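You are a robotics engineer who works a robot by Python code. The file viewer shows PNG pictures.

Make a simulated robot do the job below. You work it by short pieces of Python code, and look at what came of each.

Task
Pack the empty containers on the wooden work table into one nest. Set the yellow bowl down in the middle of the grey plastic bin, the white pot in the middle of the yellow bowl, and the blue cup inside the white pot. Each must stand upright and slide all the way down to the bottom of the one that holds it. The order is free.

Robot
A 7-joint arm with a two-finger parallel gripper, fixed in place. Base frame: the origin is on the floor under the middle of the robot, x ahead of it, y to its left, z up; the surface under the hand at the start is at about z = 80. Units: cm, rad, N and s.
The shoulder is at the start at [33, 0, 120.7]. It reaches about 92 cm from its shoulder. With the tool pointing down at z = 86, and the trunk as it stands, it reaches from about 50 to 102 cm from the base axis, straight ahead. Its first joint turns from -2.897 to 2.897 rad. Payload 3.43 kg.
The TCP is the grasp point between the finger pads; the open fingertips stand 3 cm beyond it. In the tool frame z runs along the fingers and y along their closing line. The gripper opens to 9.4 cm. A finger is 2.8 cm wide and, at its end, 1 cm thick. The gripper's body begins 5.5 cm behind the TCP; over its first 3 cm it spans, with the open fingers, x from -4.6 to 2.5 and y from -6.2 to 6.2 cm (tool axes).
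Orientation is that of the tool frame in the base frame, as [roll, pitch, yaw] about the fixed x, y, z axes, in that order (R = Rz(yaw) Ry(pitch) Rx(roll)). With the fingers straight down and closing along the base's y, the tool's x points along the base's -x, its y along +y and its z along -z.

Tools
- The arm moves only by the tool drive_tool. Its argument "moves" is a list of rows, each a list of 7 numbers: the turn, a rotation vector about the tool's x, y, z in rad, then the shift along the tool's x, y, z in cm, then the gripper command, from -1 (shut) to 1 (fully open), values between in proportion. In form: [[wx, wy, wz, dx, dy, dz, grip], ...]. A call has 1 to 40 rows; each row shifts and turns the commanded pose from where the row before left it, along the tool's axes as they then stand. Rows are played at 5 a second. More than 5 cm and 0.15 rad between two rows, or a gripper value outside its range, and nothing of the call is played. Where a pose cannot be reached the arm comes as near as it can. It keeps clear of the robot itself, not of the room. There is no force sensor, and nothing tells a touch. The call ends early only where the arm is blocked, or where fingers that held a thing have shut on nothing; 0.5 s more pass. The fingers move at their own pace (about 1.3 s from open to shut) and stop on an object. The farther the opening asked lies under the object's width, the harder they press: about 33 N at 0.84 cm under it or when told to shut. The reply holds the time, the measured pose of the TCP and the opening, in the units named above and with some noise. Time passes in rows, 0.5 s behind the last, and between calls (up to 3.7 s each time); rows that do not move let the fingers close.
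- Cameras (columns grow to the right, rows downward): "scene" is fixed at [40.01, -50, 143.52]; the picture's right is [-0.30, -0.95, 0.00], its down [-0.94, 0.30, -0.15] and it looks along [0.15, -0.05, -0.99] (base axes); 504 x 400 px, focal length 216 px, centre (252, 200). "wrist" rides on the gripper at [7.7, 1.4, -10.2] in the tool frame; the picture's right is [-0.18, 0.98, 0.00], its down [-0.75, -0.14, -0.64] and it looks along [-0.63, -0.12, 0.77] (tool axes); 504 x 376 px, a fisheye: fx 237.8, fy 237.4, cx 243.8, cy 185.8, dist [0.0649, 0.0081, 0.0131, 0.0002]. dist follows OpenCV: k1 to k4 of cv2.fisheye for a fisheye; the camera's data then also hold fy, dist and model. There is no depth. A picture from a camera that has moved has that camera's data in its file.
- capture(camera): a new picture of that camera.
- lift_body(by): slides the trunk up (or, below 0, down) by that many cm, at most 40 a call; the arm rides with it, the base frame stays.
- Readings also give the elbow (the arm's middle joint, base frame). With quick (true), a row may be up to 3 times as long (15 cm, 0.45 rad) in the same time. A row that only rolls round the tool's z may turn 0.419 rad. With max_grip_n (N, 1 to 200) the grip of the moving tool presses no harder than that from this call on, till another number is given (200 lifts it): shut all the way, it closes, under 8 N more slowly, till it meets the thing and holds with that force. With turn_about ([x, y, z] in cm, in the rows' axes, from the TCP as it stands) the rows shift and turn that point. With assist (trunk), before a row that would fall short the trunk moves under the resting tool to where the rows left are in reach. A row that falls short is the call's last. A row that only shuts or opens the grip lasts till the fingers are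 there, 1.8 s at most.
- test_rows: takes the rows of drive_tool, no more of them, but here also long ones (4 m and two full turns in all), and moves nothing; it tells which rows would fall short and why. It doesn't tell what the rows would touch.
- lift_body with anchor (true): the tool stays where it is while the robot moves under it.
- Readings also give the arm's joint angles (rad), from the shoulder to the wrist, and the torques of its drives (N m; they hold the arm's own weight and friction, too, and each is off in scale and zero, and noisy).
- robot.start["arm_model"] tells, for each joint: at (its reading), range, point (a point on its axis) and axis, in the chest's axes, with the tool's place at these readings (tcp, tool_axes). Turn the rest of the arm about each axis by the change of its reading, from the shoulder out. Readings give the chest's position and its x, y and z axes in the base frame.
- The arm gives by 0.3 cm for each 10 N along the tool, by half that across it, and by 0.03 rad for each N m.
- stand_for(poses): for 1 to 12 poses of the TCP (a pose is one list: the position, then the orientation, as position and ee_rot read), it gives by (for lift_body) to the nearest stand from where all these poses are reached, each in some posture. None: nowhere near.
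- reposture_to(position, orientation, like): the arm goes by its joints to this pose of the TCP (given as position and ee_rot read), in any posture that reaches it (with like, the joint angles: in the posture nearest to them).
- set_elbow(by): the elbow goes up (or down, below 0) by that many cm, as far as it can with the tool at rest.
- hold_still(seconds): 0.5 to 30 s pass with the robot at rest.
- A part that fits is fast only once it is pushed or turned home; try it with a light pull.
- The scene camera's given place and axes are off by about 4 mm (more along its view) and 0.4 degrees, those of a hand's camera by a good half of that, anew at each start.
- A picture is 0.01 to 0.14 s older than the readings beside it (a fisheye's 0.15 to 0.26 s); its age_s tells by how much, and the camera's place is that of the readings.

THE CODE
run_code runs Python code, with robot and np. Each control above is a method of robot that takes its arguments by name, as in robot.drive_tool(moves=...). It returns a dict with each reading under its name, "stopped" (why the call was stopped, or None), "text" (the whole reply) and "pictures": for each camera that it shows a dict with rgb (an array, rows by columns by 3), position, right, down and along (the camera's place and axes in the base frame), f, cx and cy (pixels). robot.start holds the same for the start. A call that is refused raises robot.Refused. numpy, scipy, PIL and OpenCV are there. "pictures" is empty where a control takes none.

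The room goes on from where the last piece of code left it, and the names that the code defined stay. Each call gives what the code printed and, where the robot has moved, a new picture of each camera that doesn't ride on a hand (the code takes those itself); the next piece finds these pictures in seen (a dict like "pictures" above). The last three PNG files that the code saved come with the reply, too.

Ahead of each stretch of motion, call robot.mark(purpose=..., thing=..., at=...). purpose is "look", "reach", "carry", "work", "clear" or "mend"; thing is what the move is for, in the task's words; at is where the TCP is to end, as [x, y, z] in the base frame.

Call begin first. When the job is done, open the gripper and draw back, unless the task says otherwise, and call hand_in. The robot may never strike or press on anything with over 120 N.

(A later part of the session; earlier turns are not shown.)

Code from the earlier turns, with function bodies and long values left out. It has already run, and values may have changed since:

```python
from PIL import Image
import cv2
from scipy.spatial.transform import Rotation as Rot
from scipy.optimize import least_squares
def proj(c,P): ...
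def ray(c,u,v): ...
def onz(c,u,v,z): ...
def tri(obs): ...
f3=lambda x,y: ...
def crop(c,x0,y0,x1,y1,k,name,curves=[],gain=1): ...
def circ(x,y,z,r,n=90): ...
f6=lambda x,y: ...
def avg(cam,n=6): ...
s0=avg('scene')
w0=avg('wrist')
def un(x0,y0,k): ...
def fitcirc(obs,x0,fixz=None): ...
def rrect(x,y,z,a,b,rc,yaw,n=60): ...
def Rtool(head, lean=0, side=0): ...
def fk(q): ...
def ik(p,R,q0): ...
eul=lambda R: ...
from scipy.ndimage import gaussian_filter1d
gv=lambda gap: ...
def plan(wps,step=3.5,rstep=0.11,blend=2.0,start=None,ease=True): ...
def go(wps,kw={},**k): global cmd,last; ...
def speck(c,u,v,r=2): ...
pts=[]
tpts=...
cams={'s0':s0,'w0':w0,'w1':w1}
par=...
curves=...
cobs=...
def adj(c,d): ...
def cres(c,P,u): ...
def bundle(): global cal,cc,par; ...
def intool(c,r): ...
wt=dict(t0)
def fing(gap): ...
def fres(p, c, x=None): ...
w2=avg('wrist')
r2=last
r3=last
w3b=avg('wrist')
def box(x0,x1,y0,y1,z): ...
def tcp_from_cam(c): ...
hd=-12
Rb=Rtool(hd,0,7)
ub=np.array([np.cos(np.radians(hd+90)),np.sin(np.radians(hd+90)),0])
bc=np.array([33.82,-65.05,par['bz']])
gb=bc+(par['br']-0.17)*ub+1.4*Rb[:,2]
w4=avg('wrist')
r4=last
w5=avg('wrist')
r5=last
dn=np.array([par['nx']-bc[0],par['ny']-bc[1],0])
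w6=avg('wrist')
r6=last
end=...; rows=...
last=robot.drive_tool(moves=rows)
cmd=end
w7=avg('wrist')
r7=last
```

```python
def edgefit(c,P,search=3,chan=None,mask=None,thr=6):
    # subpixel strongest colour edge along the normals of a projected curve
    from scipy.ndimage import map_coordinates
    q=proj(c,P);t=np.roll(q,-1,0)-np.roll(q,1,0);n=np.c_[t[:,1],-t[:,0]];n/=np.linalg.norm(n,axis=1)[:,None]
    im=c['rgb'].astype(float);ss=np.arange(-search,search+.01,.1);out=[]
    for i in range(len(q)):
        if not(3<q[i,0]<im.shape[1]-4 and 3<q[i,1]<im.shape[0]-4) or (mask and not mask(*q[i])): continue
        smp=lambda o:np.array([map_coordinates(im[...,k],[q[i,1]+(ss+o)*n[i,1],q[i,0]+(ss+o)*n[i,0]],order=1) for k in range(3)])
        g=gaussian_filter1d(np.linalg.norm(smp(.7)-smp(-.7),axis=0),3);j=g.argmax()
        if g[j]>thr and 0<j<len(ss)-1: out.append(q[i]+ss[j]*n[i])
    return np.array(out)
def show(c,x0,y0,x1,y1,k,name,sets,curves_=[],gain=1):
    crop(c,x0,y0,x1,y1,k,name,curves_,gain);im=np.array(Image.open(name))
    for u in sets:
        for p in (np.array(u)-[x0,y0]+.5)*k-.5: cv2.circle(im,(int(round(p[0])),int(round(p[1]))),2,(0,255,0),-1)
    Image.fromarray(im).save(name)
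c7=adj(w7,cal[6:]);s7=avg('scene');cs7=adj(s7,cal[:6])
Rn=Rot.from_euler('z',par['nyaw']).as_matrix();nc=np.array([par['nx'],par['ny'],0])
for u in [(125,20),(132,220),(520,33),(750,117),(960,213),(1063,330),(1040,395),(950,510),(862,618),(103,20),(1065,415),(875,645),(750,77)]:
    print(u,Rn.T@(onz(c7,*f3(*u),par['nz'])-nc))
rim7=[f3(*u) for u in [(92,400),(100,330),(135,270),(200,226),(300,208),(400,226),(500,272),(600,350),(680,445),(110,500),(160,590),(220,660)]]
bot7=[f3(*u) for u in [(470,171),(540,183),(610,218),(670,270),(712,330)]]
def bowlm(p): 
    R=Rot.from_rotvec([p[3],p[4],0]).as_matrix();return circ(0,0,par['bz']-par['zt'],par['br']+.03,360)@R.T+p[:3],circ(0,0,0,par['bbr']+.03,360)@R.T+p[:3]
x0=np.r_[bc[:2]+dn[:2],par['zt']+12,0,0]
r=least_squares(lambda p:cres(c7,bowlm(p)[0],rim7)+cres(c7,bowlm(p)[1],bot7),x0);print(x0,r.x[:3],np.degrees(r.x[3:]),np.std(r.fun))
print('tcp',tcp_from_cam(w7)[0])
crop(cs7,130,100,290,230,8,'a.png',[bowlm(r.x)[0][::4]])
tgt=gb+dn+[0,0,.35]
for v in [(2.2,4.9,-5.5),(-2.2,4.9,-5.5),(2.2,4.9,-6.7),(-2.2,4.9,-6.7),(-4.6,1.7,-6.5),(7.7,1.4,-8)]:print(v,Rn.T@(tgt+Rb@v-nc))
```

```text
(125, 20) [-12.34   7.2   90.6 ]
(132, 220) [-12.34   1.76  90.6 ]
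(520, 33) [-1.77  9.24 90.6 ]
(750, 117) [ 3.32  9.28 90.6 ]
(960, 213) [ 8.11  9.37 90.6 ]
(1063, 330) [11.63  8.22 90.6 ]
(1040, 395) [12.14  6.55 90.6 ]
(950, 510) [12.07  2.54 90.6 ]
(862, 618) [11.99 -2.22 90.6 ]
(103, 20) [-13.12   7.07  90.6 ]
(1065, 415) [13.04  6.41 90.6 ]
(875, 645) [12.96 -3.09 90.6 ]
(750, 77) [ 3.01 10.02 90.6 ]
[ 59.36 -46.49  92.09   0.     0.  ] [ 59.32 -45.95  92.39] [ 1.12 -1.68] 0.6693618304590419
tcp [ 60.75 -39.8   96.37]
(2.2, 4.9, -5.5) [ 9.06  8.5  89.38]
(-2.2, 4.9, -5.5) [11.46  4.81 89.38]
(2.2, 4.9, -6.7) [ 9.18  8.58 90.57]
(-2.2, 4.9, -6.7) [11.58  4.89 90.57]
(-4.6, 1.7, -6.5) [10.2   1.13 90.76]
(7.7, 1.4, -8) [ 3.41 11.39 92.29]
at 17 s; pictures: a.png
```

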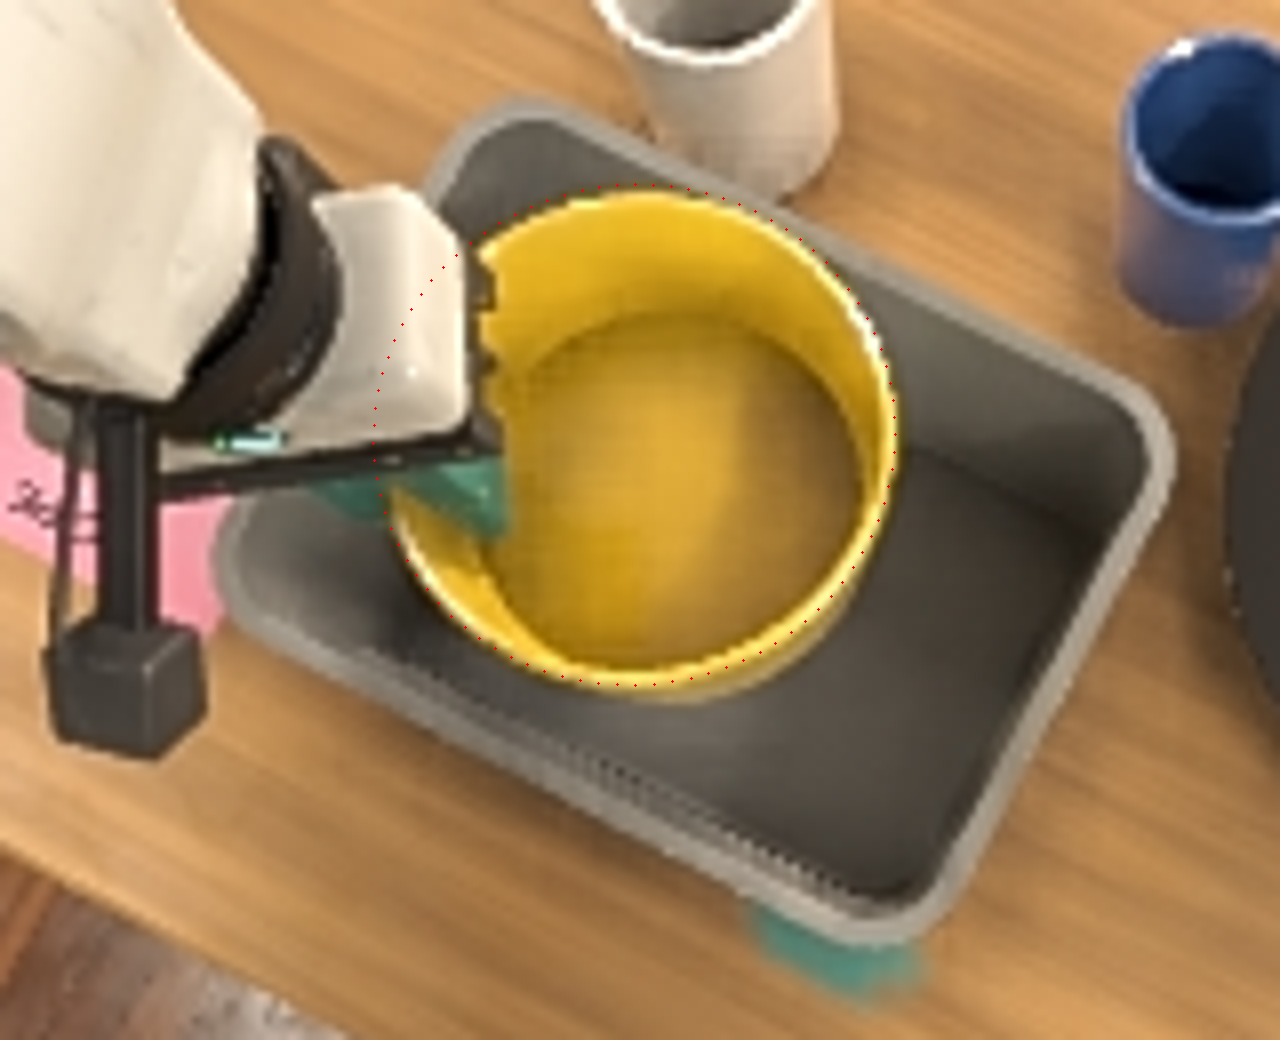

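```python
tgt=gb+dn+[-.21,-.42,0];tgt[2]=84.42
robot.mark(purpose='carry',thing='yellow bowl',at=[float(x) for x in tgt])
rows,end=plan([(tgt+[0,0,7],None,None),(tgt+[0,0,0.7],None,None)],step=2.2,blend=1)
r_,end=plan([(tgt,None,None)],step=.4,start=end,ease=False);rows+=r_
last=robot.drive_tool(moves=rows);cmd=end;print(len(rows),last['stopped'],end['p'],last['text'])
w8=avg('wrist');r8=last;s8=avg('scene');print(tcp_from_cam(w8)[0])
crop(adj(w8,cal[6:]),0,0,504,376,3,'a.png',[curves['binrim'](par),curves['binbot'](par)])
crop(adj(s8,cal[:6]),130,100,290,230,8,'b.png',[curves['binrim'](par)[::3],circ(par['nx'],par['ny'],85.9,7.03)])
```

```text
9 None [ 60.55 -40.36  84.42] time_s: 18.9
position: [60.6, -40.32, 84.43]
ee_rot: [-3.01, -0.007, 2.932]
finger_gap: 0.86
joint angles: [0.07, 1.45, 1.963, 1.995, 1.895, 1.147, 1.203]
joint torques: [-2.31, 19.09, -7.02, 0.53, 0.77, 0.06, 0.11]
elbow: [69.18, -6.02, 115.24]
joints allow a turn about the tool's z of: [1.92, -4.712]
trunk travel left (down, up): [-40.7, 20.3]
chest position: [33.04, 0.04, 121.21]
chest axes: [[1.0, 0.0, -0.0002], [0.0, 1.0, 0.0], [0.0002, 0.0, 1.0]]
[ 60.65 -40.32  84.55]
at 19 s; pictures: scene, a.png, b.png
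```

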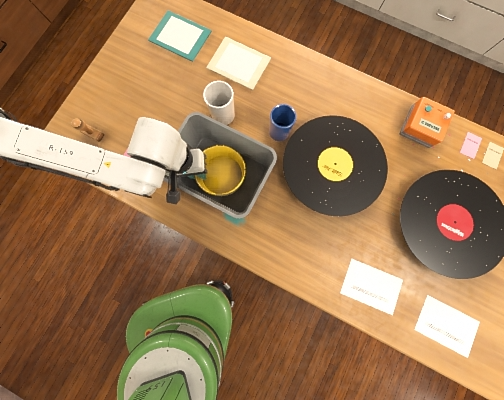

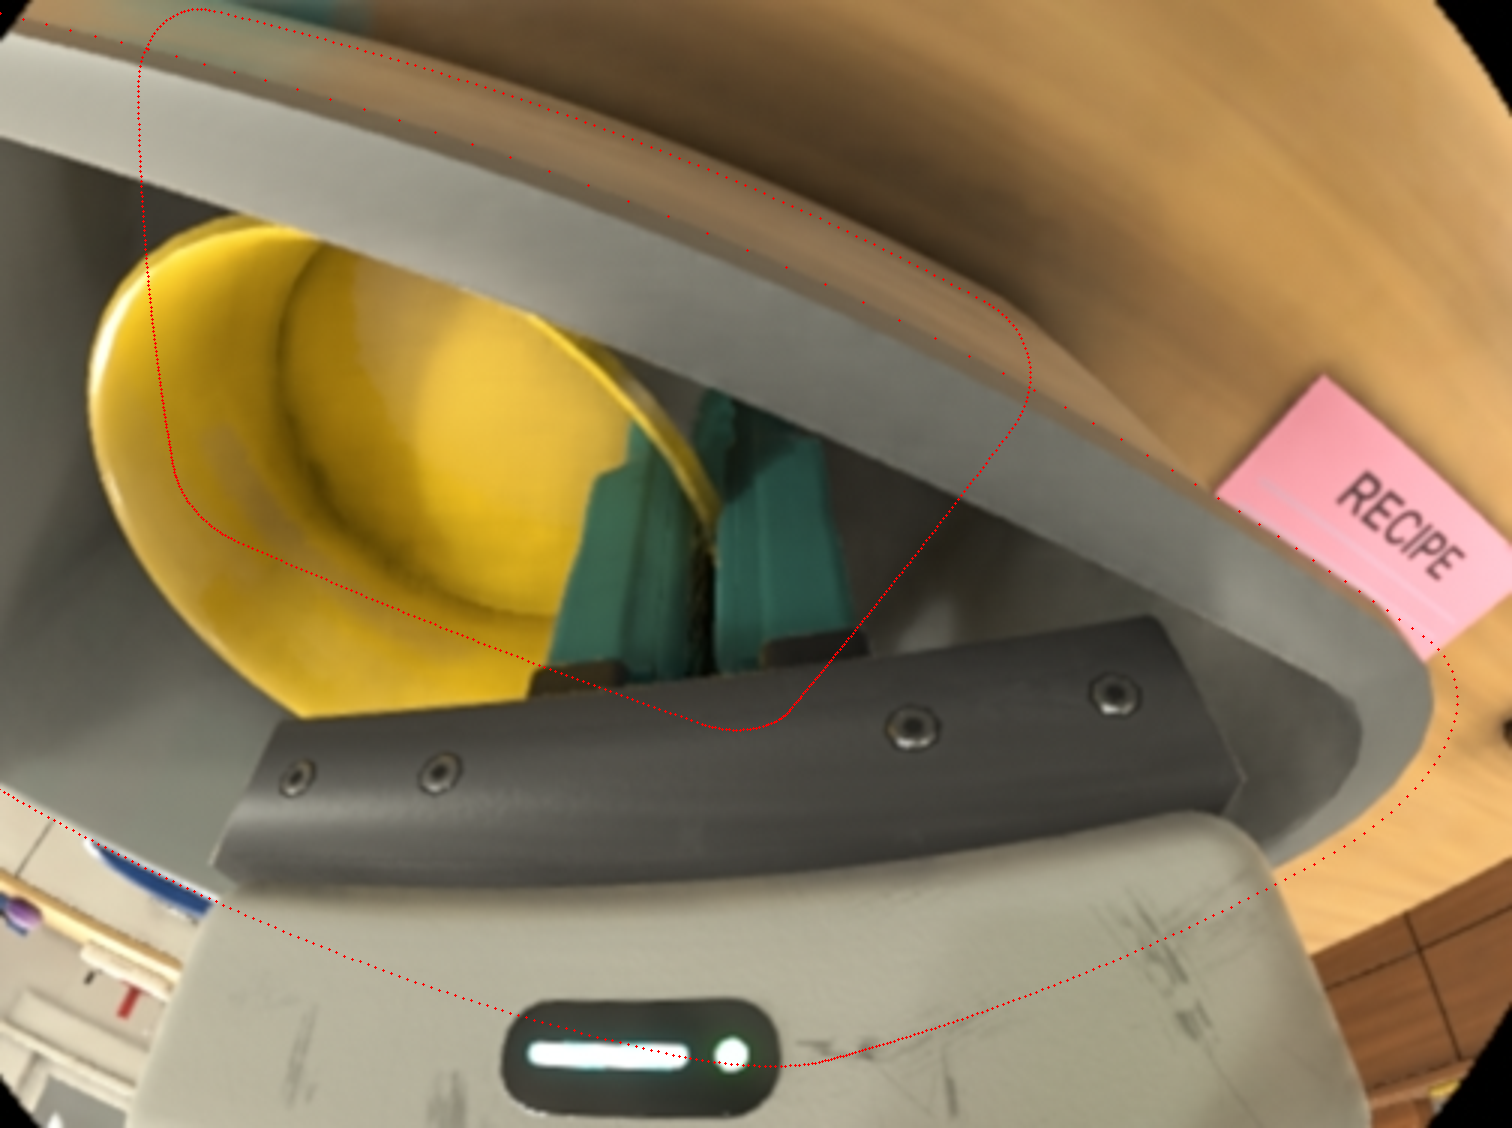

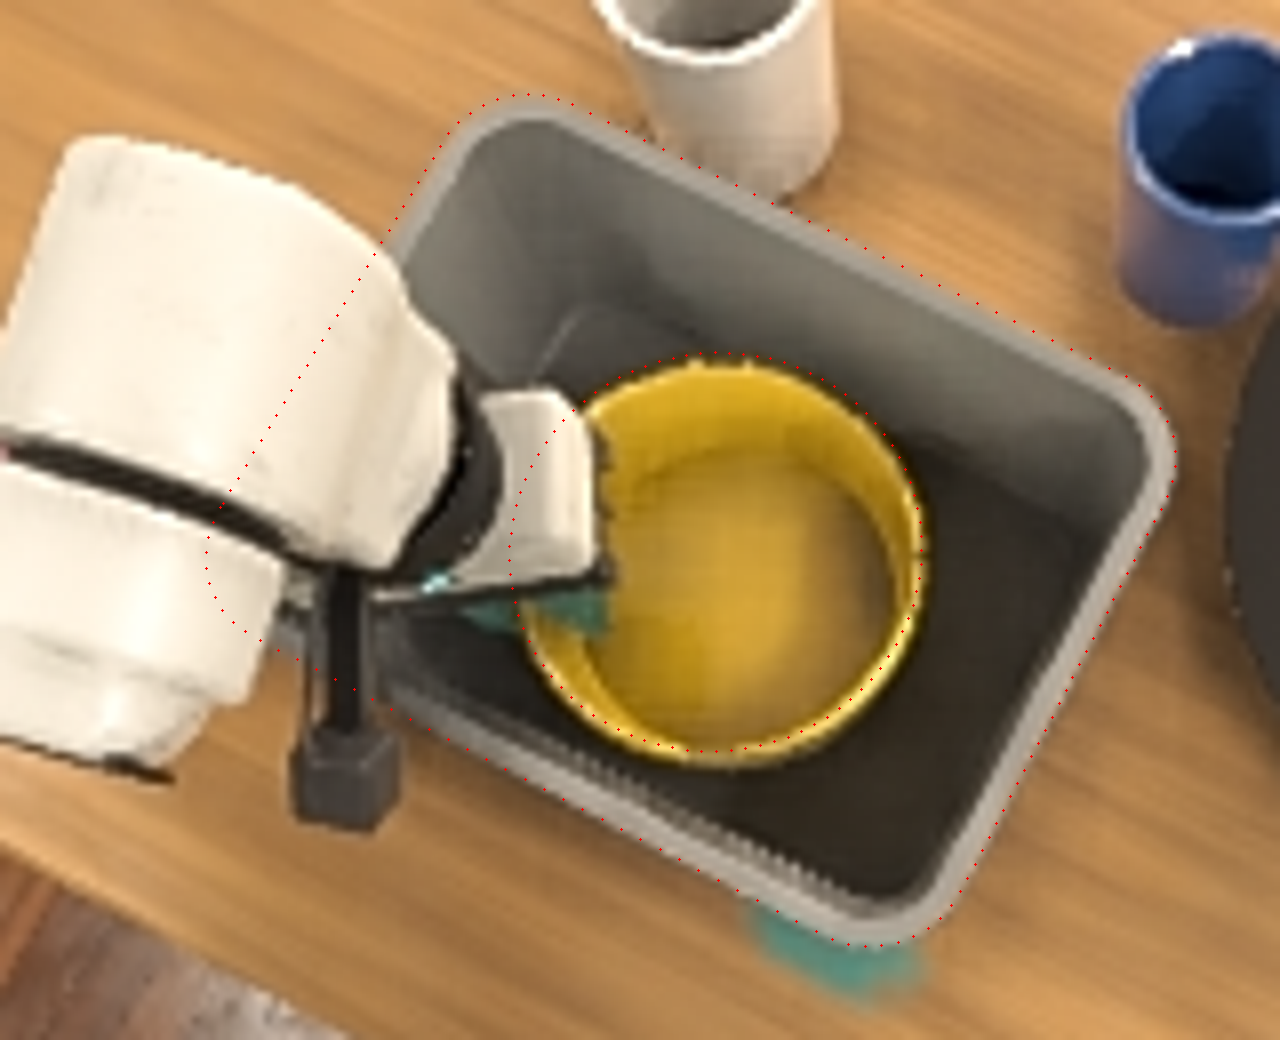

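```python
up=tgt+np.array([0,0,6.5])+0.45*ub
robot.mark(purpose='clear',thing='yellow bowl',at=[float(x) for x in up])
cmd['g']=gv(2.8)
rows,end=plan([(up,None,None)],step=2.2)
last=robot.drive_tool(moves=[[0,0,0,0,0,0,gv(2.8)]]+rows);cmd=end;print(last['stopped'],last['position'],last['finger_gap'])
Rc=Rtool(-57,20)
cupc=np.array([par['cx'],par['cy'],par['cz']])
gc=cupc-Rc@np.array([0.3,0,1.6]);print(gc)
pre=gc-5*Rc[:,2]
assert last['stopped'] is None
robot.mark(purpose='reach',thing='blue cup',at=[float(x) for x in gc])
rows,end=plan([(up+[0.2,-2.0,6.5],Rtool(-16,2,6),None),(pre+[-1,4,2],Rtool(-50,17,1),1.0),(pre,Rc,1.0)],step=3.2)
rows.append([0,0,0,0,0,0,1])
print(robot.test_rows(moves=rows)['text'])
last=robot.drive_tool(moves=rows);cmd=end;print(len(rows),last['stopped'],end['p'],last['text'])
w9=avg('wrist');r9=last;s9=avg('scene');print(tcp_from_cam(w9)[0])
crop(adj(w9,cal[6:]),0,0,504,376,3,'a.png',[curves[k](par)[::4] for k in['binrim','potrim','potbot','cuprim','cupbot']])
crop(adj(s9,cal[:6]),130,70,320,230,7,'b.png',[curves['binrim'](par)[::3],circ(par['nx'],par['ny'],85.9,7.03)])
```

```text
None [60.52, -39.93, 90.8] 2.82
[ 66.88 -66.79  90.91]
every row is in reach
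13 None [ 65.94 -65.36  95.61] time_s: 23.8
position: [66.0, -65.34, 95.72]
ee_rot: [3.141, 0.35, 2.148]
finger_gap: 9.39
joint angles: [0.656, 1.573, 1.827, 1.169, 1.752, 1.11, 2.225]
joint torques: [-1.93, 26.32, -5.28, -1.47, 1.06, -0.19, 0.13]
elbow: [60.18, -25.49, 120.35]
joints allow a turn about the tool's z of: [0.698, -5.76]
trunk travel left (down, up): [-40.7, 20.3]
chest position: [33.04, 0.03, 121.21]
chest axes: [[1.0, 0.0, -0.0002], [0.0, 1.0, 0.0001], [0.0002, -0.0001, 1.0]]
[ 65.88 -65.25  95.69]
at 24 s; pictures: scene, a.png, b.png
```

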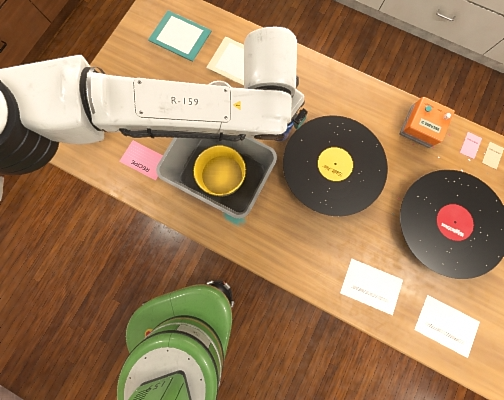

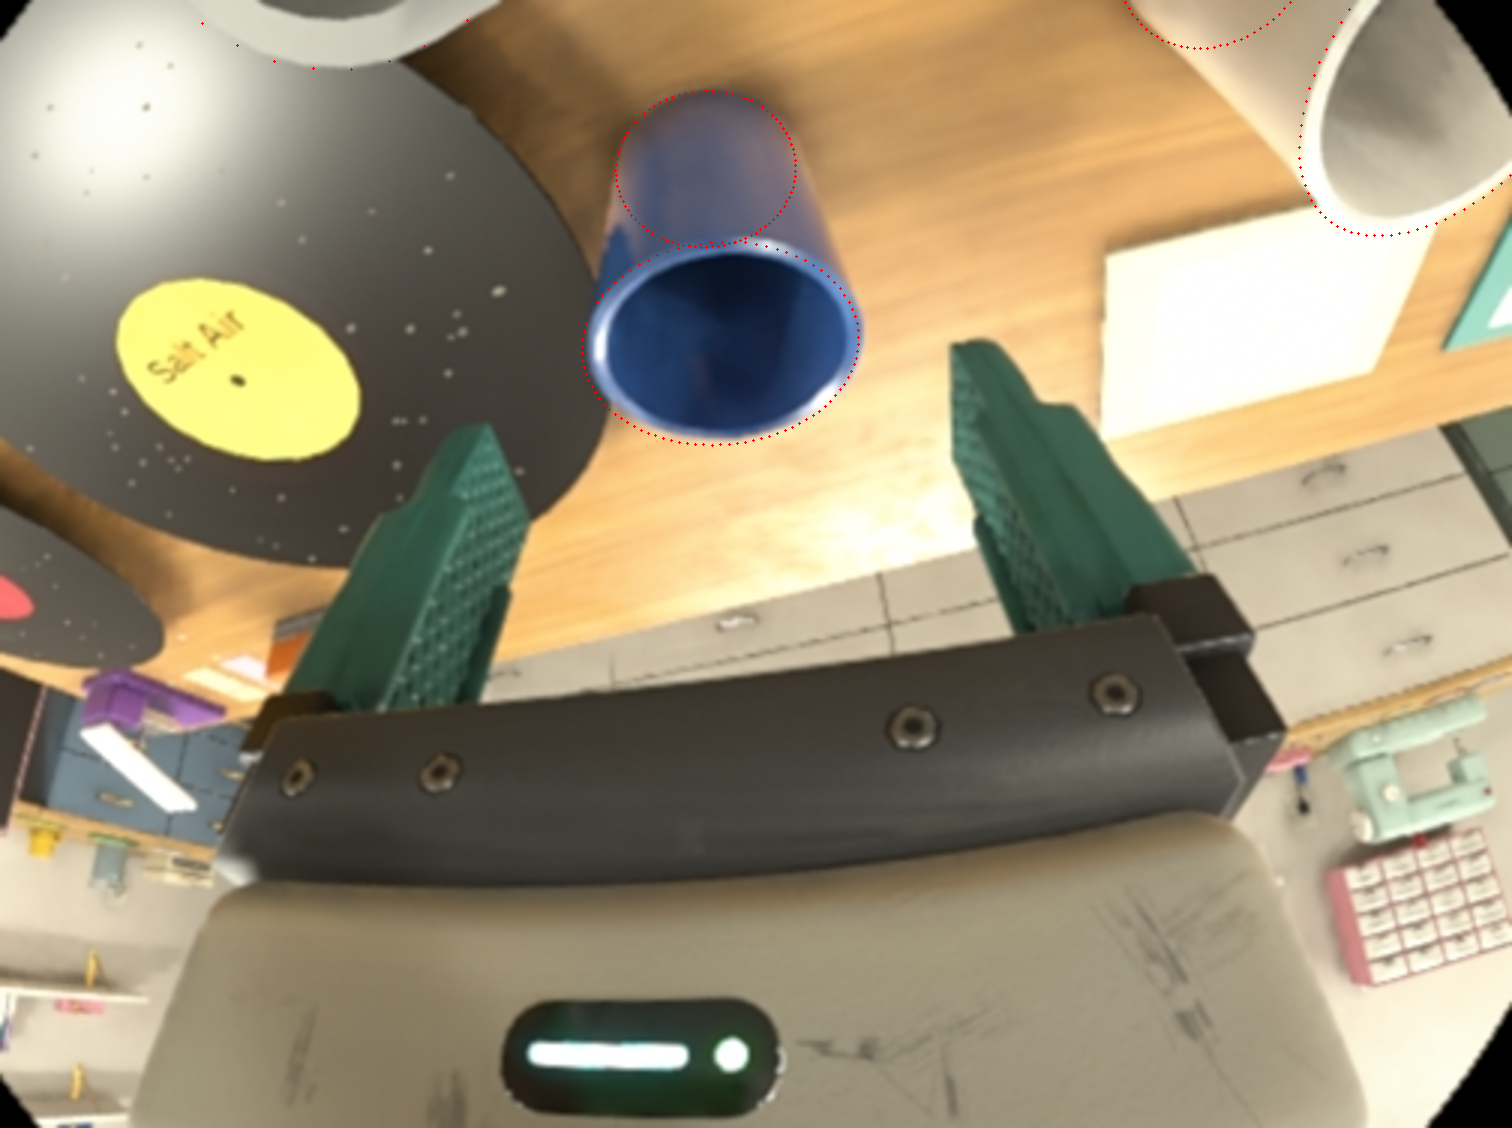

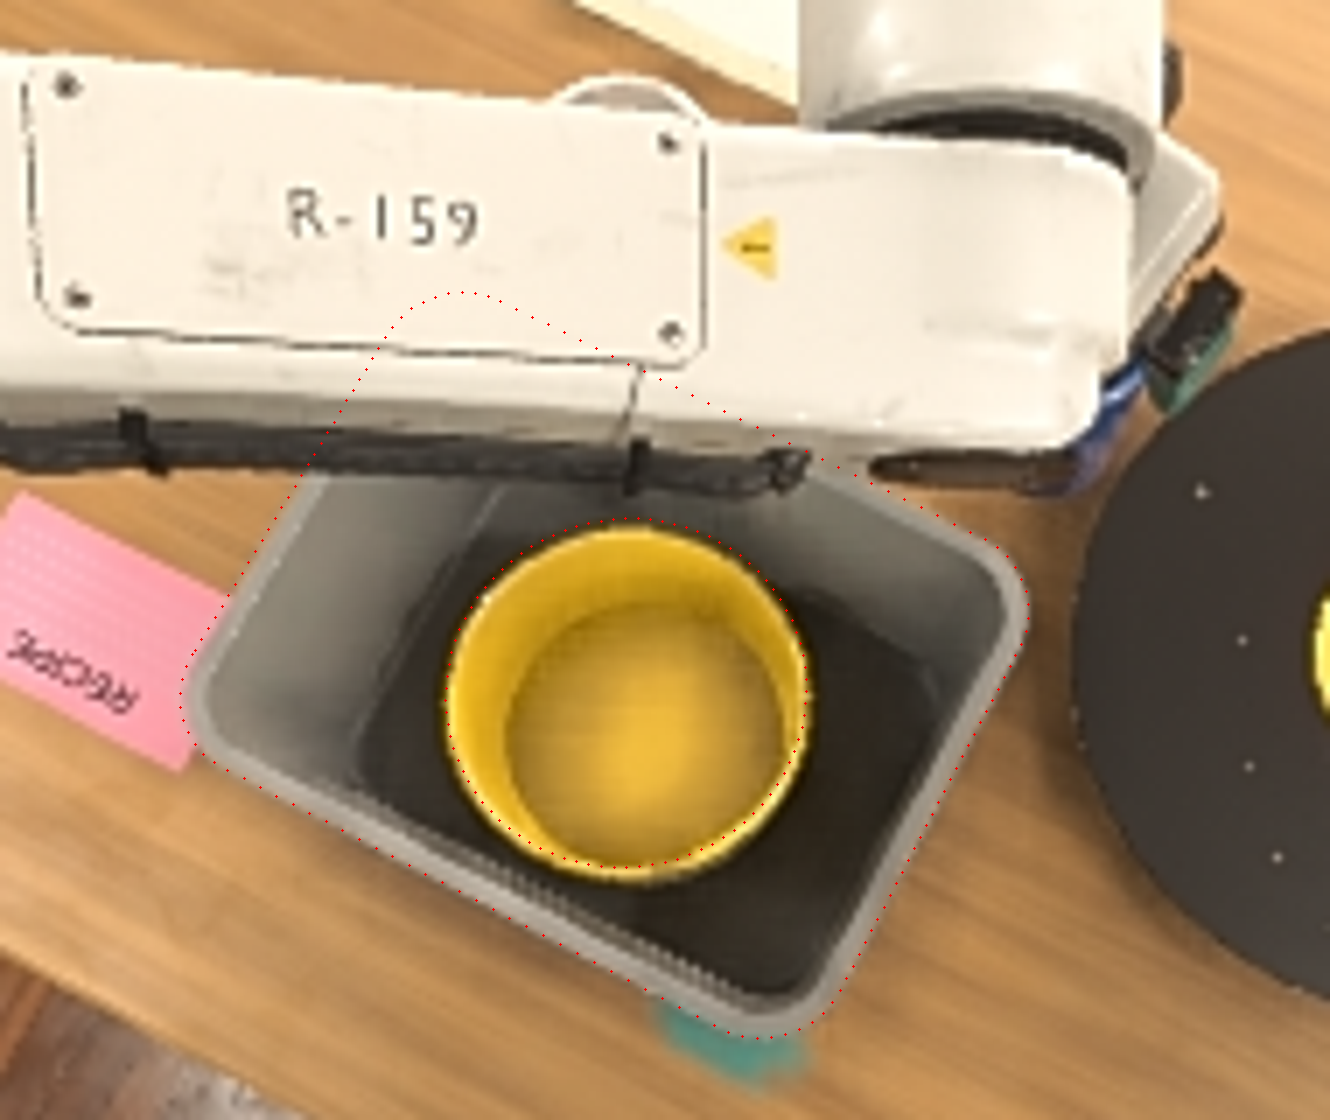

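```python
crop(w9,180,20,300,160,9,'a.png',gain=1.15)
crop(w9,354,0,504,155,8,'b.png',gain=.9)
crop(s0,195,28,280,128,12,'c.png',gain=.9)
```

```text
at 24 s; pictures: a.png, b.png, c.png
```

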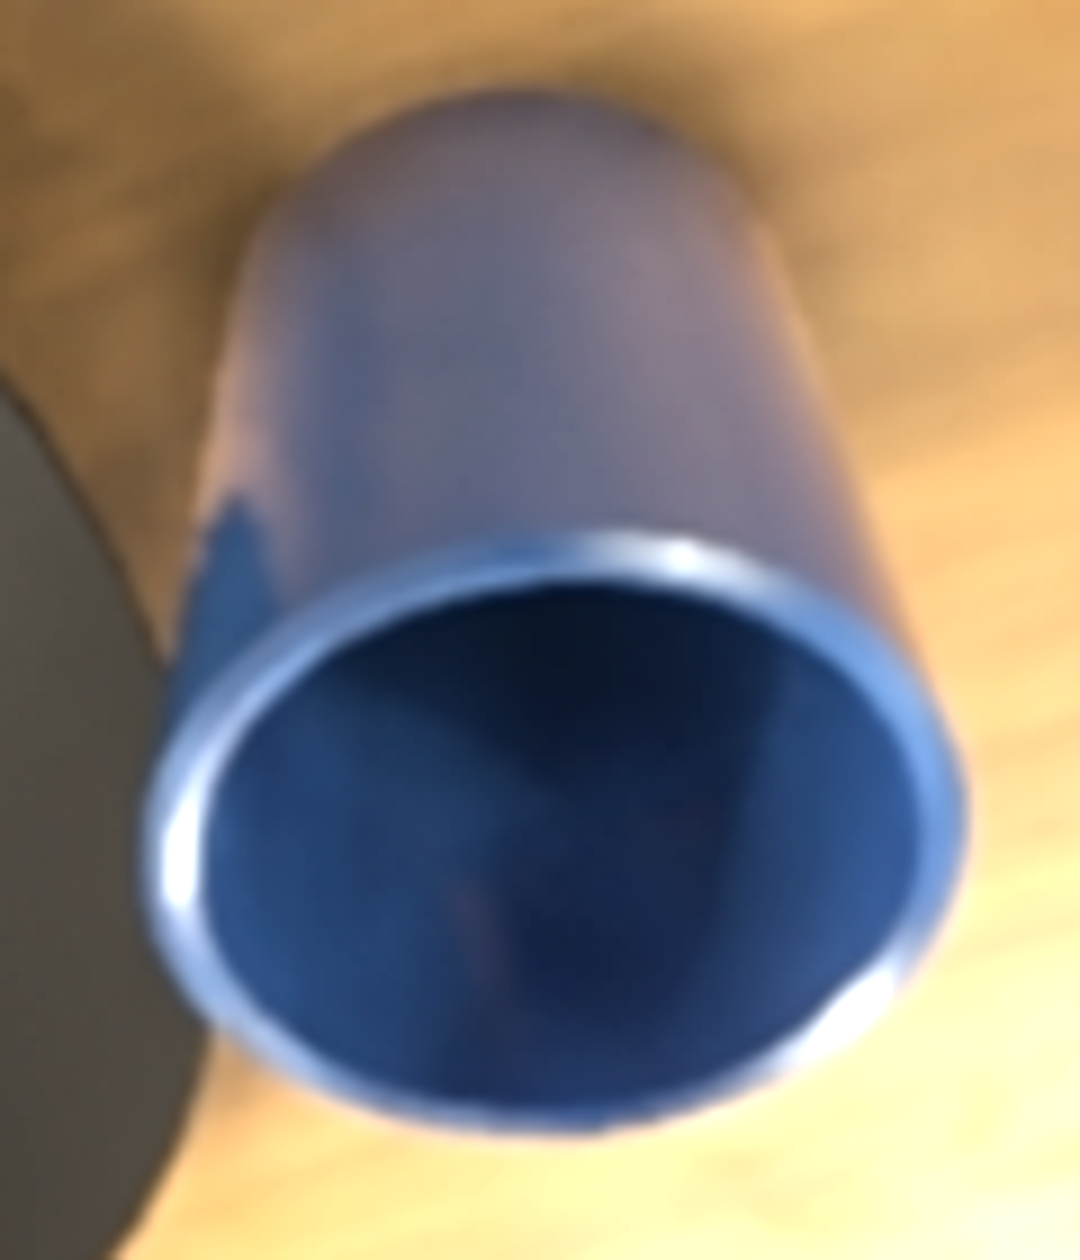

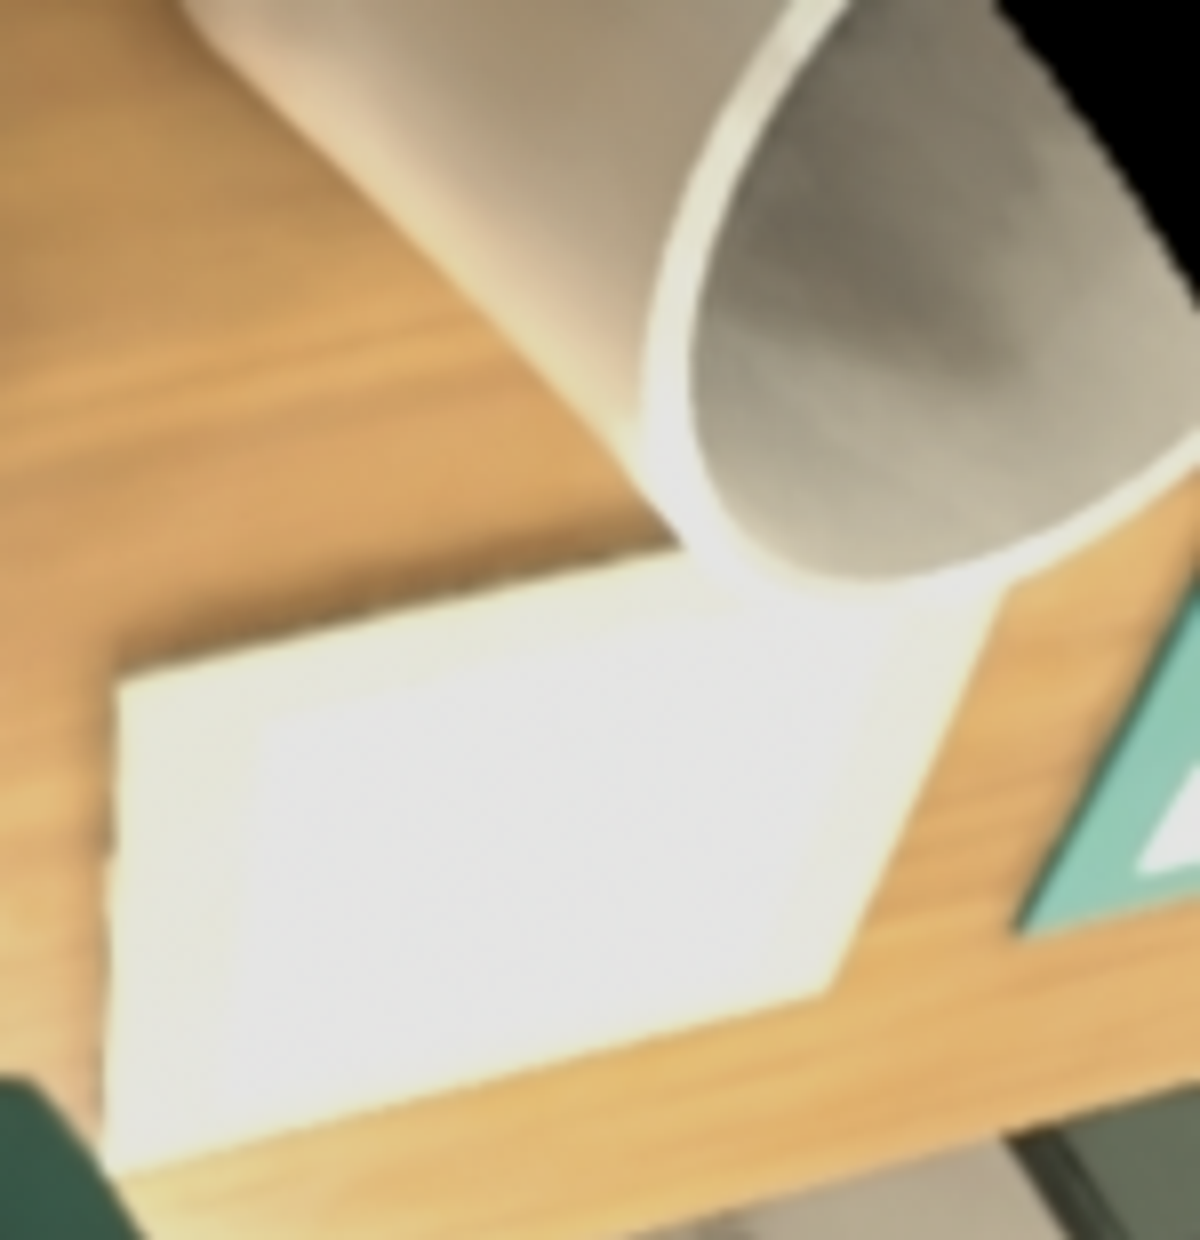

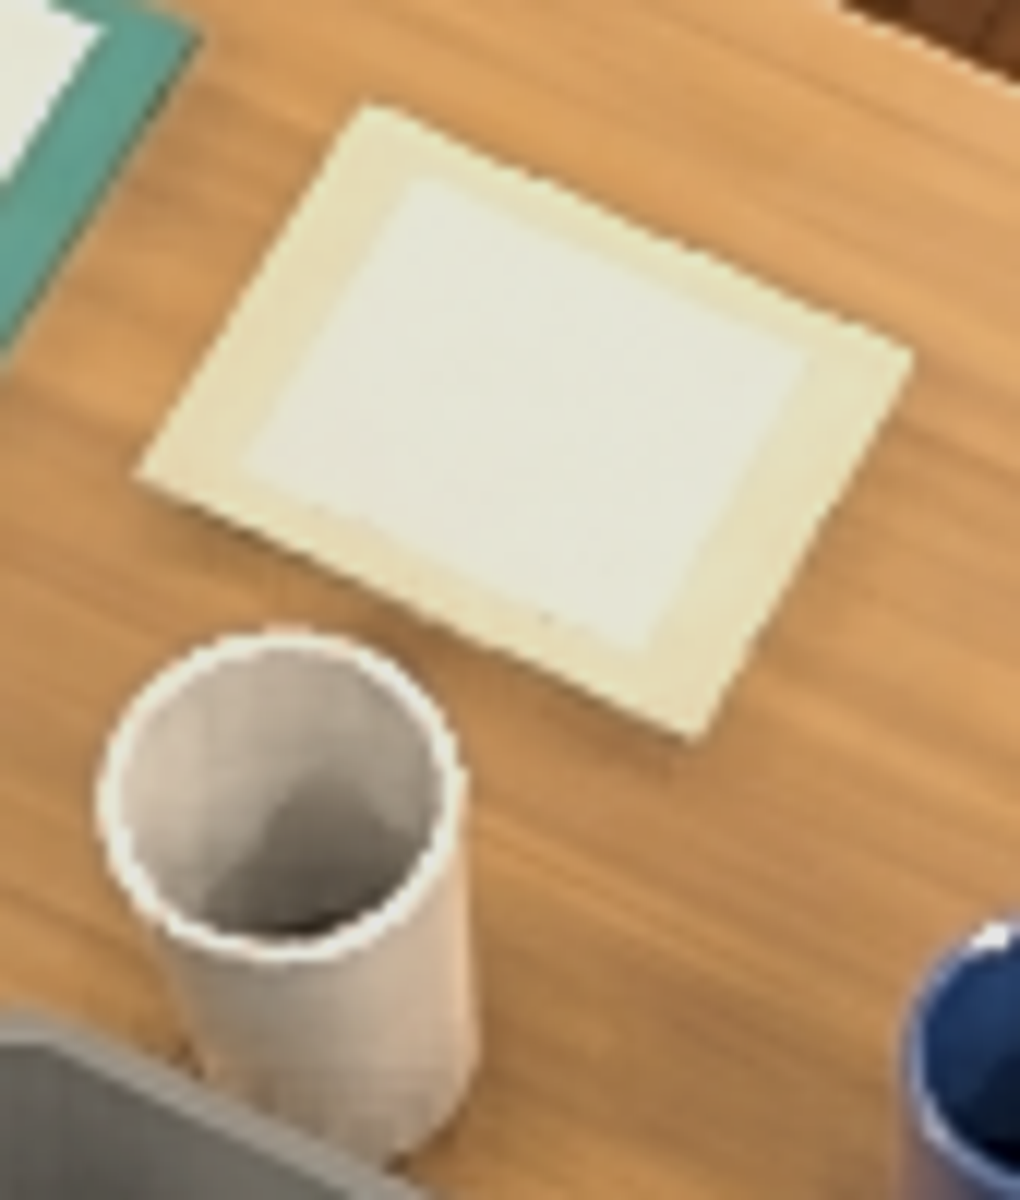

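```python
A=un(180,20,9);B=un(354,0,8);C=un(195,28,12)
cams.update(w9=w9,w7=w7)
par.update(pir=3.7,cir=3.1)
curves['potin']=lambda p:circ(p['px'],p['py'],p['pz'],p['pir'],360);curves['cupin']=lambda p:circ(p['cx'],p['cy'],p['cz'],p['cir'],360)
cobs+=[('cuprim','w9',[A(*p) for p in [(141,860),(160,755),(230,660),(340,585),(470,540),(620,530),(760,558),(870,625),(945,730),(969,820),(945,925),(880,1010),(770,1085),(660,1123),(540,1136),(400,1120),(280,1070),(180,980)]]),
 ('cupin','w9',[A(*p) for p in [(203,860),(230,755),(320,660),(440,600),(580,582),(720,602),(830,660),(900,750),(921,840),(895,945),(800,1040),(680,1095),(540,1112),(400,1093),(290,1040),(220,950)]]),
 ('cupbot','w9',[A(*p) for p in [(255,240),(310,165),(400,112),(520,88),(620,108),(700,155),(755,220)]]),
 ('potrim','w9',[B(*p) for p in [(790,3),(715,120),(665,240),(643,370),(645,480),(682,545),(1020,582),(1110,528),(1190,472)]]),
 ('potin','w9',[B(*p) for p in [(848,3),(770,105),(712,230),(688,360),(705,480),(770,560),(870,580),(980,556),(1090,502),(1190,432)]]),
 ('potbot','w9',[B(*p) for p in [(180,3),(205,40)]]),
 ('potin','s0',[C(*p) for p in [(118,800),(160,700),(280,648),(390,685),(443,790),(395,890),(280,940),(165,900)]]),
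 ('binrim','w9',[f3(*p) for p in [(200,14),(260,52),(335,68),(400,59),(490,9)]]),
 ('binrim','w7',[f3(*p) for p in [(103,20),(112,220),(1065,415),(875,645),(750,77),(1103,330),(1050,232)]])]
pts+=[[('s0',C(696,745)),('w9',B(117,684))],[('s0',C(917,352)),('w9',B(103,1178))],[('s0',C(368,99)),('w9',B(830,992))],[('s0',f6(1173,623)),('w9',f3(238,381)),('w7',f3(55,424))]]
pts[5].append(('w9',speck(w9,*f3(450,175))))
tpts+=[[('s0',f3(401,420)),('w7',f3(1231,511))],[('s0',f3(358,484)),('w7',f3(1346,385))],[('s0',un(150,105,10)(55,753)),('w7',f3(1137,224))]]
import inspect
def bundle():
    global par,cal,cc
    ks=list(par);wn=[n for n in cams if n[0]=='w']
    P0=[tri([(cams[n],*u) for n,u in o])[0] for o in pts];T0=[tri([(cams[n],*u) for n,u in o])[0][:2] for o in tpts]
    x0=np.r_[[par[k] for k in ks],cal,np.zeros(6*len(wn)),np.ravel(P0),np.ravel(T0)];K=len(ks);K2=K+12+6*len(wn)
    def getc(x):
        return {n:(adj(c,x[K:K+6]) if n[0]=='s' else adj(c,x[K+6:K+12]+x[K+12+6*wn.index(n):][:6])) for n,c in cams.items()}
    def f(x,verbose=False):
        p=dict(zip(ks,x));c=getc(x)
        r=list(x[K:K+6]/[.3,.3,.5,.3,.3,.3])+list(x[K+6:K+12]/[.17,.17,.3,.17,.17,.17])+list(x[K+12:K2]/np.tile([.07,.07,.07,.15,.15,.15],len(wn)))
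        for nm,cn,u in cobs:
            e=np.array(cres(c[cn],curves[nm](p),u));r+=list(e/.6)
            if verbose: print(nm,cn,round(e.mean(),2),round(e.std(),2),end=' | ')
        PP=list(x[K2:K2+3*len(pts)].reshape(-1,3))+[np.r_[t,p['zt']+.05] for t in x[K2+3*len(pts):].reshape(-1,2)]
        for P,o in zip(PP,pts+tpts):
            for n,u in o: r+=list((proj(c[n],P)[0]-u)/.35)
        r+=fres(p,{'w0':adj(w0,x[K+6:K+12])})
        return np.array(r)
    r=least_squares(f,x0,loss='soft_l1',jac=lambda x:np.array([(f(x+1e-3*e)-f0)/1e-3 for f0 in [f(x)] for e in np.eye(len(x))]).T,max_nfev=15)
    sd=np.sqrt(np.diag(np.linalg.pinv(r.jac.T@r.jac)));par=dict(zip(ks,r.x));cal=r.x[K:K+12];cc=getc(r.x);f(r.x,True)
    print('\n',' '.join(f'{k}={par[k]:.2f}±{s_:.2f}' for k,s_ in zip(ks,sd)));print('cal',cal,'rms',np.sqrt(np.mean(r.fun**2)));print(wn,r.x[K+12:K2].reshape(-1,6))
bundle()
```

```text
bowlrim s0 -0.3 0.2 | bowlrim w0 -0.19 0.27 | bowlrim w1 0.44 0.81 | bowlbot w1 -0.06 0.69 | binrim s0 -0.07 0.39 | binrim w0 -0.62 0.38 | binbot s0 -0.02 0.41 | binrim w1 0.43 0.57 | potrim s0 -0.25 0.21 | potbot s0 0.01 0.21 | cuprim s0 0.0 0.32 | cupbot s0 0.21 0.19 | potrim w1 0.17 0.18 | cuprim w9 0.05 0.36 | cupin w9 -0.05 0.39 | cupbot w9 -0.15 0.49 | potrim w9 0.04 0.31 | potin w9 0.1 0.43 | potbot w9 0.0 0.0 | potin s0 -0.04 0.28 | binrim w9 -0.02 0.13 | binrim w7 -0.04 0.25 | 
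 zt=79.63±0.27 bx=33.12±0.09 by=-65.92±0.13 bz=85.29±0.23 br=7.10±0.04 bbr=6.40±0.07 nx=59.47±0.11 ny=-46.53±0.11 nz=90.54±0.21 na=13.25±0.07 nb=10.09±0.04 nr=3.08±0.07 nyaw=0.78±0.00 fa=10.81±0.12 fb=8.08±0.10 fr=2.13±0.38 px=77.99±0.20 py=-52.21±0.13 pz=90.00±0.24 pr=4.06±0.04 pbr=3.59±0.09 cx=67.21±0.12 cy=-67.17±0.16 cz=89.09±0.23 cr=3.53±0.03 cbr=3.03±0.07 dg=0.09±0.05 fw=1.41±0.03 fz=2.91±0.13 pir=3.59±0.04 cir=3.09±0.03
cal [-0.09  0.23  0.34 -0.01 -0.01  0.01  0.2   0.11  0.23  0.01  0.1   0.08] rms 6.96417714049477
['w0', 'w1', 'w9', 'w7'] [[-0.04 -0.02 -0.03  0.14 -0.17  0.03]
 [-0.03 -0.04  0.12 -0.06  0.05  0.06]
 [ 0.01  0.14  0.05  0.07 -0.07 -0.13]
 [ 0.03  0.11 -0.11 -0.21  0.18  0.06]]
at 24 s; pictures: none, as the robot has not moved
```

```python
for o in pts+tpts:
    P,e=tri([(cc[n],*u) for n,u in o]);print([n for n,u in o],P,np.abs(e).max())
pts[5].pop()
bundle()
```

```text
['s0', 'w0', 'w1'] [ 42.45 -70.7   82.93] 0.26
['s0', 'w0'] [ 41.39 -72.04  83.01] 0.03
['s0', 'w0', 'w1'] [ 42.5  -72.33  82.91] 0.12
['s0', 'w0', 'w1'] [ 45.4  -74.61  82.87] 0.27
['s0', 'w0', 'w1'] [ 45.79 -69.64  82.82] 0.44
['s0', 'w0', 'w9'] [ 59.98 -70.36  83.66] 26.82
['s0', 'w0', 'w1'] [  25.93 -104.56   82.83] 0.25
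['s0', 'w9'] [ 83.31 -63.74  79.91] 0.32
['s0', 'w9'] [ 92.85 -73.07  79.88] 0.0
['s0', 'w9'] [104.77 -60.78  80.12] 0.47
['s0', 'w9', 'w7'] [ 51.59 -78.57  83.37] 0.24
['s0', 'w0'] [ 24.83 -74.62  79.93] 0.07
['s0', 'w0', 'w1'] [ 14.94 -86.46  79.71] 0.22
['s0', 'w1'] [  7.04 -79.92  79.67] 0.0
['s0', 'w1'] [ 16.88 -68.21  79.64] 0.23
['s0', 'w0', 'w1'] [  9.14 -91.36  79.57] 0.46
['s0', 'w7'] [ 77.33 -23.85  81.36] 1.06
['s0', 'w7'] [ 72.14 -18.35  81.15] 0.01
['s0', 'w7'] [ 65.07 -25.53  76.39] 0.04
bowlrim s0 -0.28 0.2 | bowlrim w0 -0.18 0.28 | bowlrim w1 0.38 0.8 | bowlbot w1 -0.2 0.71 | binrim s0 -0.2 0.38 | binrim w0 -0.84 0.34 | binbot s0 -0.0 0.4 | binrim w1 0.37 0.52 | potrim s0 -0.24 0.23 | potbot s0 -0.07 0.2 | cuprim s0 0.0 0.41 | cupbot s0 0.27 0.2 | potrim w1 0.12 0.14 | cuprim w9 0.05 0.38 | cupin w9 -0.06 0.37 | cupbot w9 -0.2 0.42 | potrim w9 0.06 0.31 | potin w9 0.11 0.43 | potbot w9 -0.01 0.04 | potin s0 -0.03 0.29 | binrim w9 -0.03 0.12 | binrim w7 -0.06 0.27 | 
 zt=79.68±0.27 bx=33.10±0.09 by=-65.95±0.14 bz=85.30±0.24 br=7.11±0.04 bbr=6.42±0.07 nx=59.44±0.11 ny=-46.54±0.11 nz=90.55±0.21 na=13.22±0.07 nb=10.07±0.04 nr=3.10±0.07 nyaw=0.78±0.00 fa=10.82±0.12 fb=8.08±0.11 fr=2.13±0.38 px=78.01±0.20 py=-52.24±0.13 pz=89.98±0.24 pr=4.07±0.04 pbr=3.61±0.09 cx=67.19±0.12 cy=-67.19±0.16 cz=89.07±0.24 cr=3.53±0.03 cbr=3.05±0.07 dg=0.09±0.05 fw=1.41±0.03 fz=2.90±0.15 pir=3.60±0.04 cir=3.09±0.03
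cal [-0.08  0.25  0.32  0.01  0.01  0.01  0.2   0.12  0.23  0.01  0.03  0.1 ] rms 6.921912121352585
['w0', 'w1', 'w9', 'w7'] [[-0.09 -0.05 -0.09  0.08 -0.14  0.01]
 [-0.02 -0.04  0.11 -0.04  0.04  0.05]
 [-0.02  0.1   0.04  0.01 -0.05 -0.07]
 [ 0.08  0.09 -0.05 -0.06  0.07  0.02]]
at 24 s; pictures: none, as the robot has not moved
```

```python
tpts=tpts[:5]
bundle();bundle()
```

```text
bowlrim s0 -0.3 0.21 | bowlrim w0 -0.25 0.33 | bowlrim w1 0.48 0.77 | bowlbot w1 -0.05 0.66 | binrim s0 -0.12 0.39 | binrim w0 -0.39 0.34 | binbot s0 0.0 0.31 | binrim w1 0.23 0.36 | potrim s0 -0.2 0.13 | potbot s0 -0.22 0.08 | cuprim s0 0.03 0.25 | cupbot s0 0.05 0.12 | potrim w1 0.22 0.32 | cuprim w9 0.04 0.33 | cupin w9 -0.06 0.43 | cupbot w9 -0.02 0.25 | potrim w9 0.01 0.33 | potin w9 0.08 0.4 | potbot w9 0.11 0.08 | potin s0 0.02 0.15 | binrim w9 0.01 0.11 | binrim w7 0.01 0.17 | 
 zt=79.85±0.21 bx=33.22±0.08 by=-65.87±0.11 bz=85.33±0.18 br=7.05±0.04 bbr=6.35±0.07 nx=59.47±0.09 ny=-46.59±0.10 nz=90.37±0.16 na=13.14±0.06 nb=10.07±0.04 nr=3.08±0.07 nyaw=0.79±0.00 fa=10.73±0.10 fb=8.02±0.09 fr=2.18±0.37 px=77.91±0.18 py=-52.28±0.12 pz=89.91±0.19 pr=4.05±0.04 pbr=3.65±0.09 cx=67.22±0.11 cy=-67.19±0.14 cz=88.91±0.18 cr=3.52±0.03 cbr=3.11±0.07 dg=0.06±0.04 fw=1.40±0.03 fz=2.98±0.08 pir=3.59±0.04 cir=3.08±0.03
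cal [-0.11  0.16  0.74 -0.05  0.03  0.02  0.22  0.    0.42 -0.11  0.02  0.03] rms 0.646199775787198
['w0', 'w1', 'w9', 'w7'] [[-0.02 -0.01 -0.02  0.12 -0.05 -0.02]
 [ 0.03 -0.    0.05 -0.18  0.    0.04]
 [-0.03  0.02 -0.   -0.02 -0.03  0.1 ]
 [ 0.04  0.01  0.   -0.07  0.12 -0.09]]
bowlrim s0 -0.33 0.21 | bowlrim w0 -0.2 0.32 | bowlrim w1 0.47 0.77 | bowlbot w1 -0.05 0.68 | binrim s0 -0.16 0.39 | binrim w0 -0.45 0.35 | binbot s0 0.0 0.32 | binrim w1 0.35 0.42 | potrim s0 -0.25 0.17 | potbot s0 -0.24 0.1 | cuprim s0 -0.02 0.33 | cupbot s0 0.24 0.14 | potrim w1 0.08 0.25 | cuprim w9 0.06 0.34 | cupin w9 -0.05 0.41 | cupbot w9 -0.09 0.37 | potrim w9 0.05 0.32 | potin w9 0.1 0.42 | potbot w9 0.15 0.22 | potin s0 -0.03 0.21 | binrim w9 -0.04 0.11 | binrim w7 0.03 0.17 | 
 zt=79.63±0.24 bx=33.18±0.09 by=-66.01±0.13 bz=85.14±0.20 br=7.08±0.04 bbr=6.38±0.07 nx=59.55±0.10 ny=-46.66±0.11 nz=90.20±0.18 na=13.21±0.06 nb=10.11±0.04 nr=3.09±0.07 nyaw=0.78±0.00 fa=10.78±0.11 fb=8.06±0.10 fr=2.17±0.37 px=78.19±0.20 py=-52.34±0.13 pz=89.63±0.21 pr=4.08±0.04 pbr=3.71±0.10 cx=67.34±0.12 cy=-67.33±0.16 cz=88.74±0.20 cr=3.54±0.03 cbr=3.14±0.08 dg=0.04±0.05 fw=1.39±0.03 fz=2.99±0.08 pir=3.61±0.04 cir=3.09±0.03
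cal [-0.18  0.39  0.64  0.2   0.17  0.02  0.24 -0.01  0.55 -0.03 -0.03 -0.01] rms 0.7355566567085052
['w0', 'w1', 'w9', 'w7'] [[-0.03 -0.01 -0.05  0.16 -0.2   0.01]
 [-0.02 -0.03  0.07 -0.2   0.02  0.06]
 [ 0.03  0.04  0.03  0.05 -0.02 -0.01]
 [ 0.08  0.03 -0.01 -0.1   0.12 -0.08]]
at 24 s; pictures: none, as the robot has not moved
```

```python
_ls=least_squares
class _R: pass
def gn(f,x0,loss=None,jac=None,max_nfev=None):
    x=x0.copy()
    for i in range(8):
        r=f(x);J=jac(x);w_=(1+(r/1.5)**2)**-.25
        dx=np.linalg.lstsq(J*w_[:,None],-r*w_,rcond=None)[0];x+=dx
        if np.abs(dx).max()<.004:break
    o=_R();o.x=x;o.fun=f(x);o.jac=J;return o
least_squares=gn;bundle();least_squares=_ls
p9,R9=tcp_from_cam(w9);cupc=np.array([par['cx'],par['cy'],par['cz']]);print(R9.T@(cupc-p9),Rc.T@(cupc-cmd['p']),np.degrees(Rot.from_matrix(Rc.T@R9).as_rotvec()))
print([intool(w_,r_)['position'] for w_,r_ in [(w0,robot.start),(w2,r2),(w4,r4),(w5,r5),(w6,r6),(w7,r7),(w8,r8),(w9,r9)]],wt['position'])
```

```text
bowlrim s0 -0.3 0.23 | bowlrim w0 -0.28 0.34 | bowlrim w1 0.39 0.74 | bowlbot w1 -0.02 0.65 | binrim s0 -0.1 0.39 | binrim w0 -0.41 0.35 | binbot s0 -0.0 0.31 | binrim w1 0.19 0.35 | potrim s0 -0.2 0.13 | potbot s0 -0.2 0.09 | cuprim s0 0.05 0.23 | cupbot s0 -0.0 0.13 | potrim w1 0.25 0.29 | cuprim w9 0.03 0.33 | cupin w9 -0.06 0.43 | cupbot w9 -0.0 0.22 | potrim w9 0.01 0.34 | potin w9 0.06 0.39 | potbot w9 0.12 0.03 | potin s0 0.02 0.15 | binrim w9 0.03 0.11 | binrim w7 0.01 0.17 | 
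 zt=79.96±0.19 bx=33.21±0.07 by=-65.83±0.10 bz=85.44±0.16 br=7.04±0.03 bbr=6.36±0.05 nx=59.42±0.08 ny=-46.55±0.08 nz=90.48±0.14 na=13.12±0.05 nb=10.06±0.03 nr=3.07±0.06 nyaw=0.79±0.00 fa=10.71±0.09 fb=8.01±0.08 fr=2.17±0.31 px=77.79±0.16 py=-52.24±0.11 pz=90.06±0.16 pr=4.04±0.03 pbr=3.63±0.08 cx=67.17±0.10 cy=-67.13±0.13 cz=89.02±0.16 cr=3.52±0.03 cbr=3.11±0.06 dg=0.08±0.04 fw=1.41±0.03 fz=2.97±0.08 pir=3.57±0.03 cir=3.08±0.03
cal [-0.11  0.1   0.7  -0.13  0.02  0.01  0.21  0.02  0.31 -0.13  0.06  0.04] rms 0.612222366568109
['w0', 'w1', 'w9', 'w7'] [[-0.01 -0.   -0.02  0.12 -0.02 -0.03]
 [ 0.04 -0.    0.04 -0.19 -0.02  0.03]
 [-0.05  0.04 -0.01 -0.05 -0.03  0.12]
 [ 0.04  0.01  0.   -0.06  0.11 -0.09]]
[0.14 0.05 7.04] [0.23 0.07 6.93] [-0.09 -0.02 -0.11]
[array([  7.61,   1.5 , -10.29]), array([  7.72,   1.37, -10.11]), array([  7.73,   1.32, -10.02]), array([  7.74,   1.3 , -10.01]), array([  7.78,   1.46, -10.16]), array([  7.84,   1.56, -10.23]), array([  7.67,   1.4 , -10.27]), array([  7.82,   1.37, -10.2 ])] [  7.68   1.43 -10.17]
at 24 s; pictures: none, as the robot has not moved
```

```python
gc=cupc-Rc@np.array([0.3,0.02,1.5]);print(gc)
robot.mark(purpose='reach',thing='blue cup',at=[float(x) for x in gc])
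rows,end=plan([(gc,Rc,None)],step=2.0)
rows.append([0,0,0,0,0,0,-1]);end['g']=-1
last=robot.drive_tool(moves=rows);cmd=end;print(len(rows),last['stopped'],last['text'])
w10=avg('wrist');r10=last;print(tcp_from_cam(w10)[0])
crop(adj(w10,cal[6:]),0,0,504,376,3,'a.png',[curves[k](par)[::4] for k in['binrim','potrim','potbot','cuprim','cupbot']])
```

```text
[ 67.03 -66.94  90.53]
6 None time_s: 26.5
position: [66.93, -66.98, 90.55]
ee_rot: [3.141, 0.35, 2.148]
finger_gap: 6.78
joint angles: [0.752, 1.48, 1.847, 0.949, 1.745, 1.04, 2.33]
joint torques: [-2.02, 27.2, -4.22, -1.9, 0.92, -0.23, 0.04]
elbow: [57.57, -27.67, 116.81]
joints allow a turn about the tool's z of: [0.698, -5.585]
trunk travel left (down, up): [-40.7, 20.3]
chest position: [33.03, 0.03, 121.21]
chest axes: [[1.0, 0.0, -0.0001], [0.0, 1.0, 0.0001], [0.0001, -0.0001, 1.0]]
[ 67.03 -66.77  90.57]
at 27 s; pictures: scene, a.png
```

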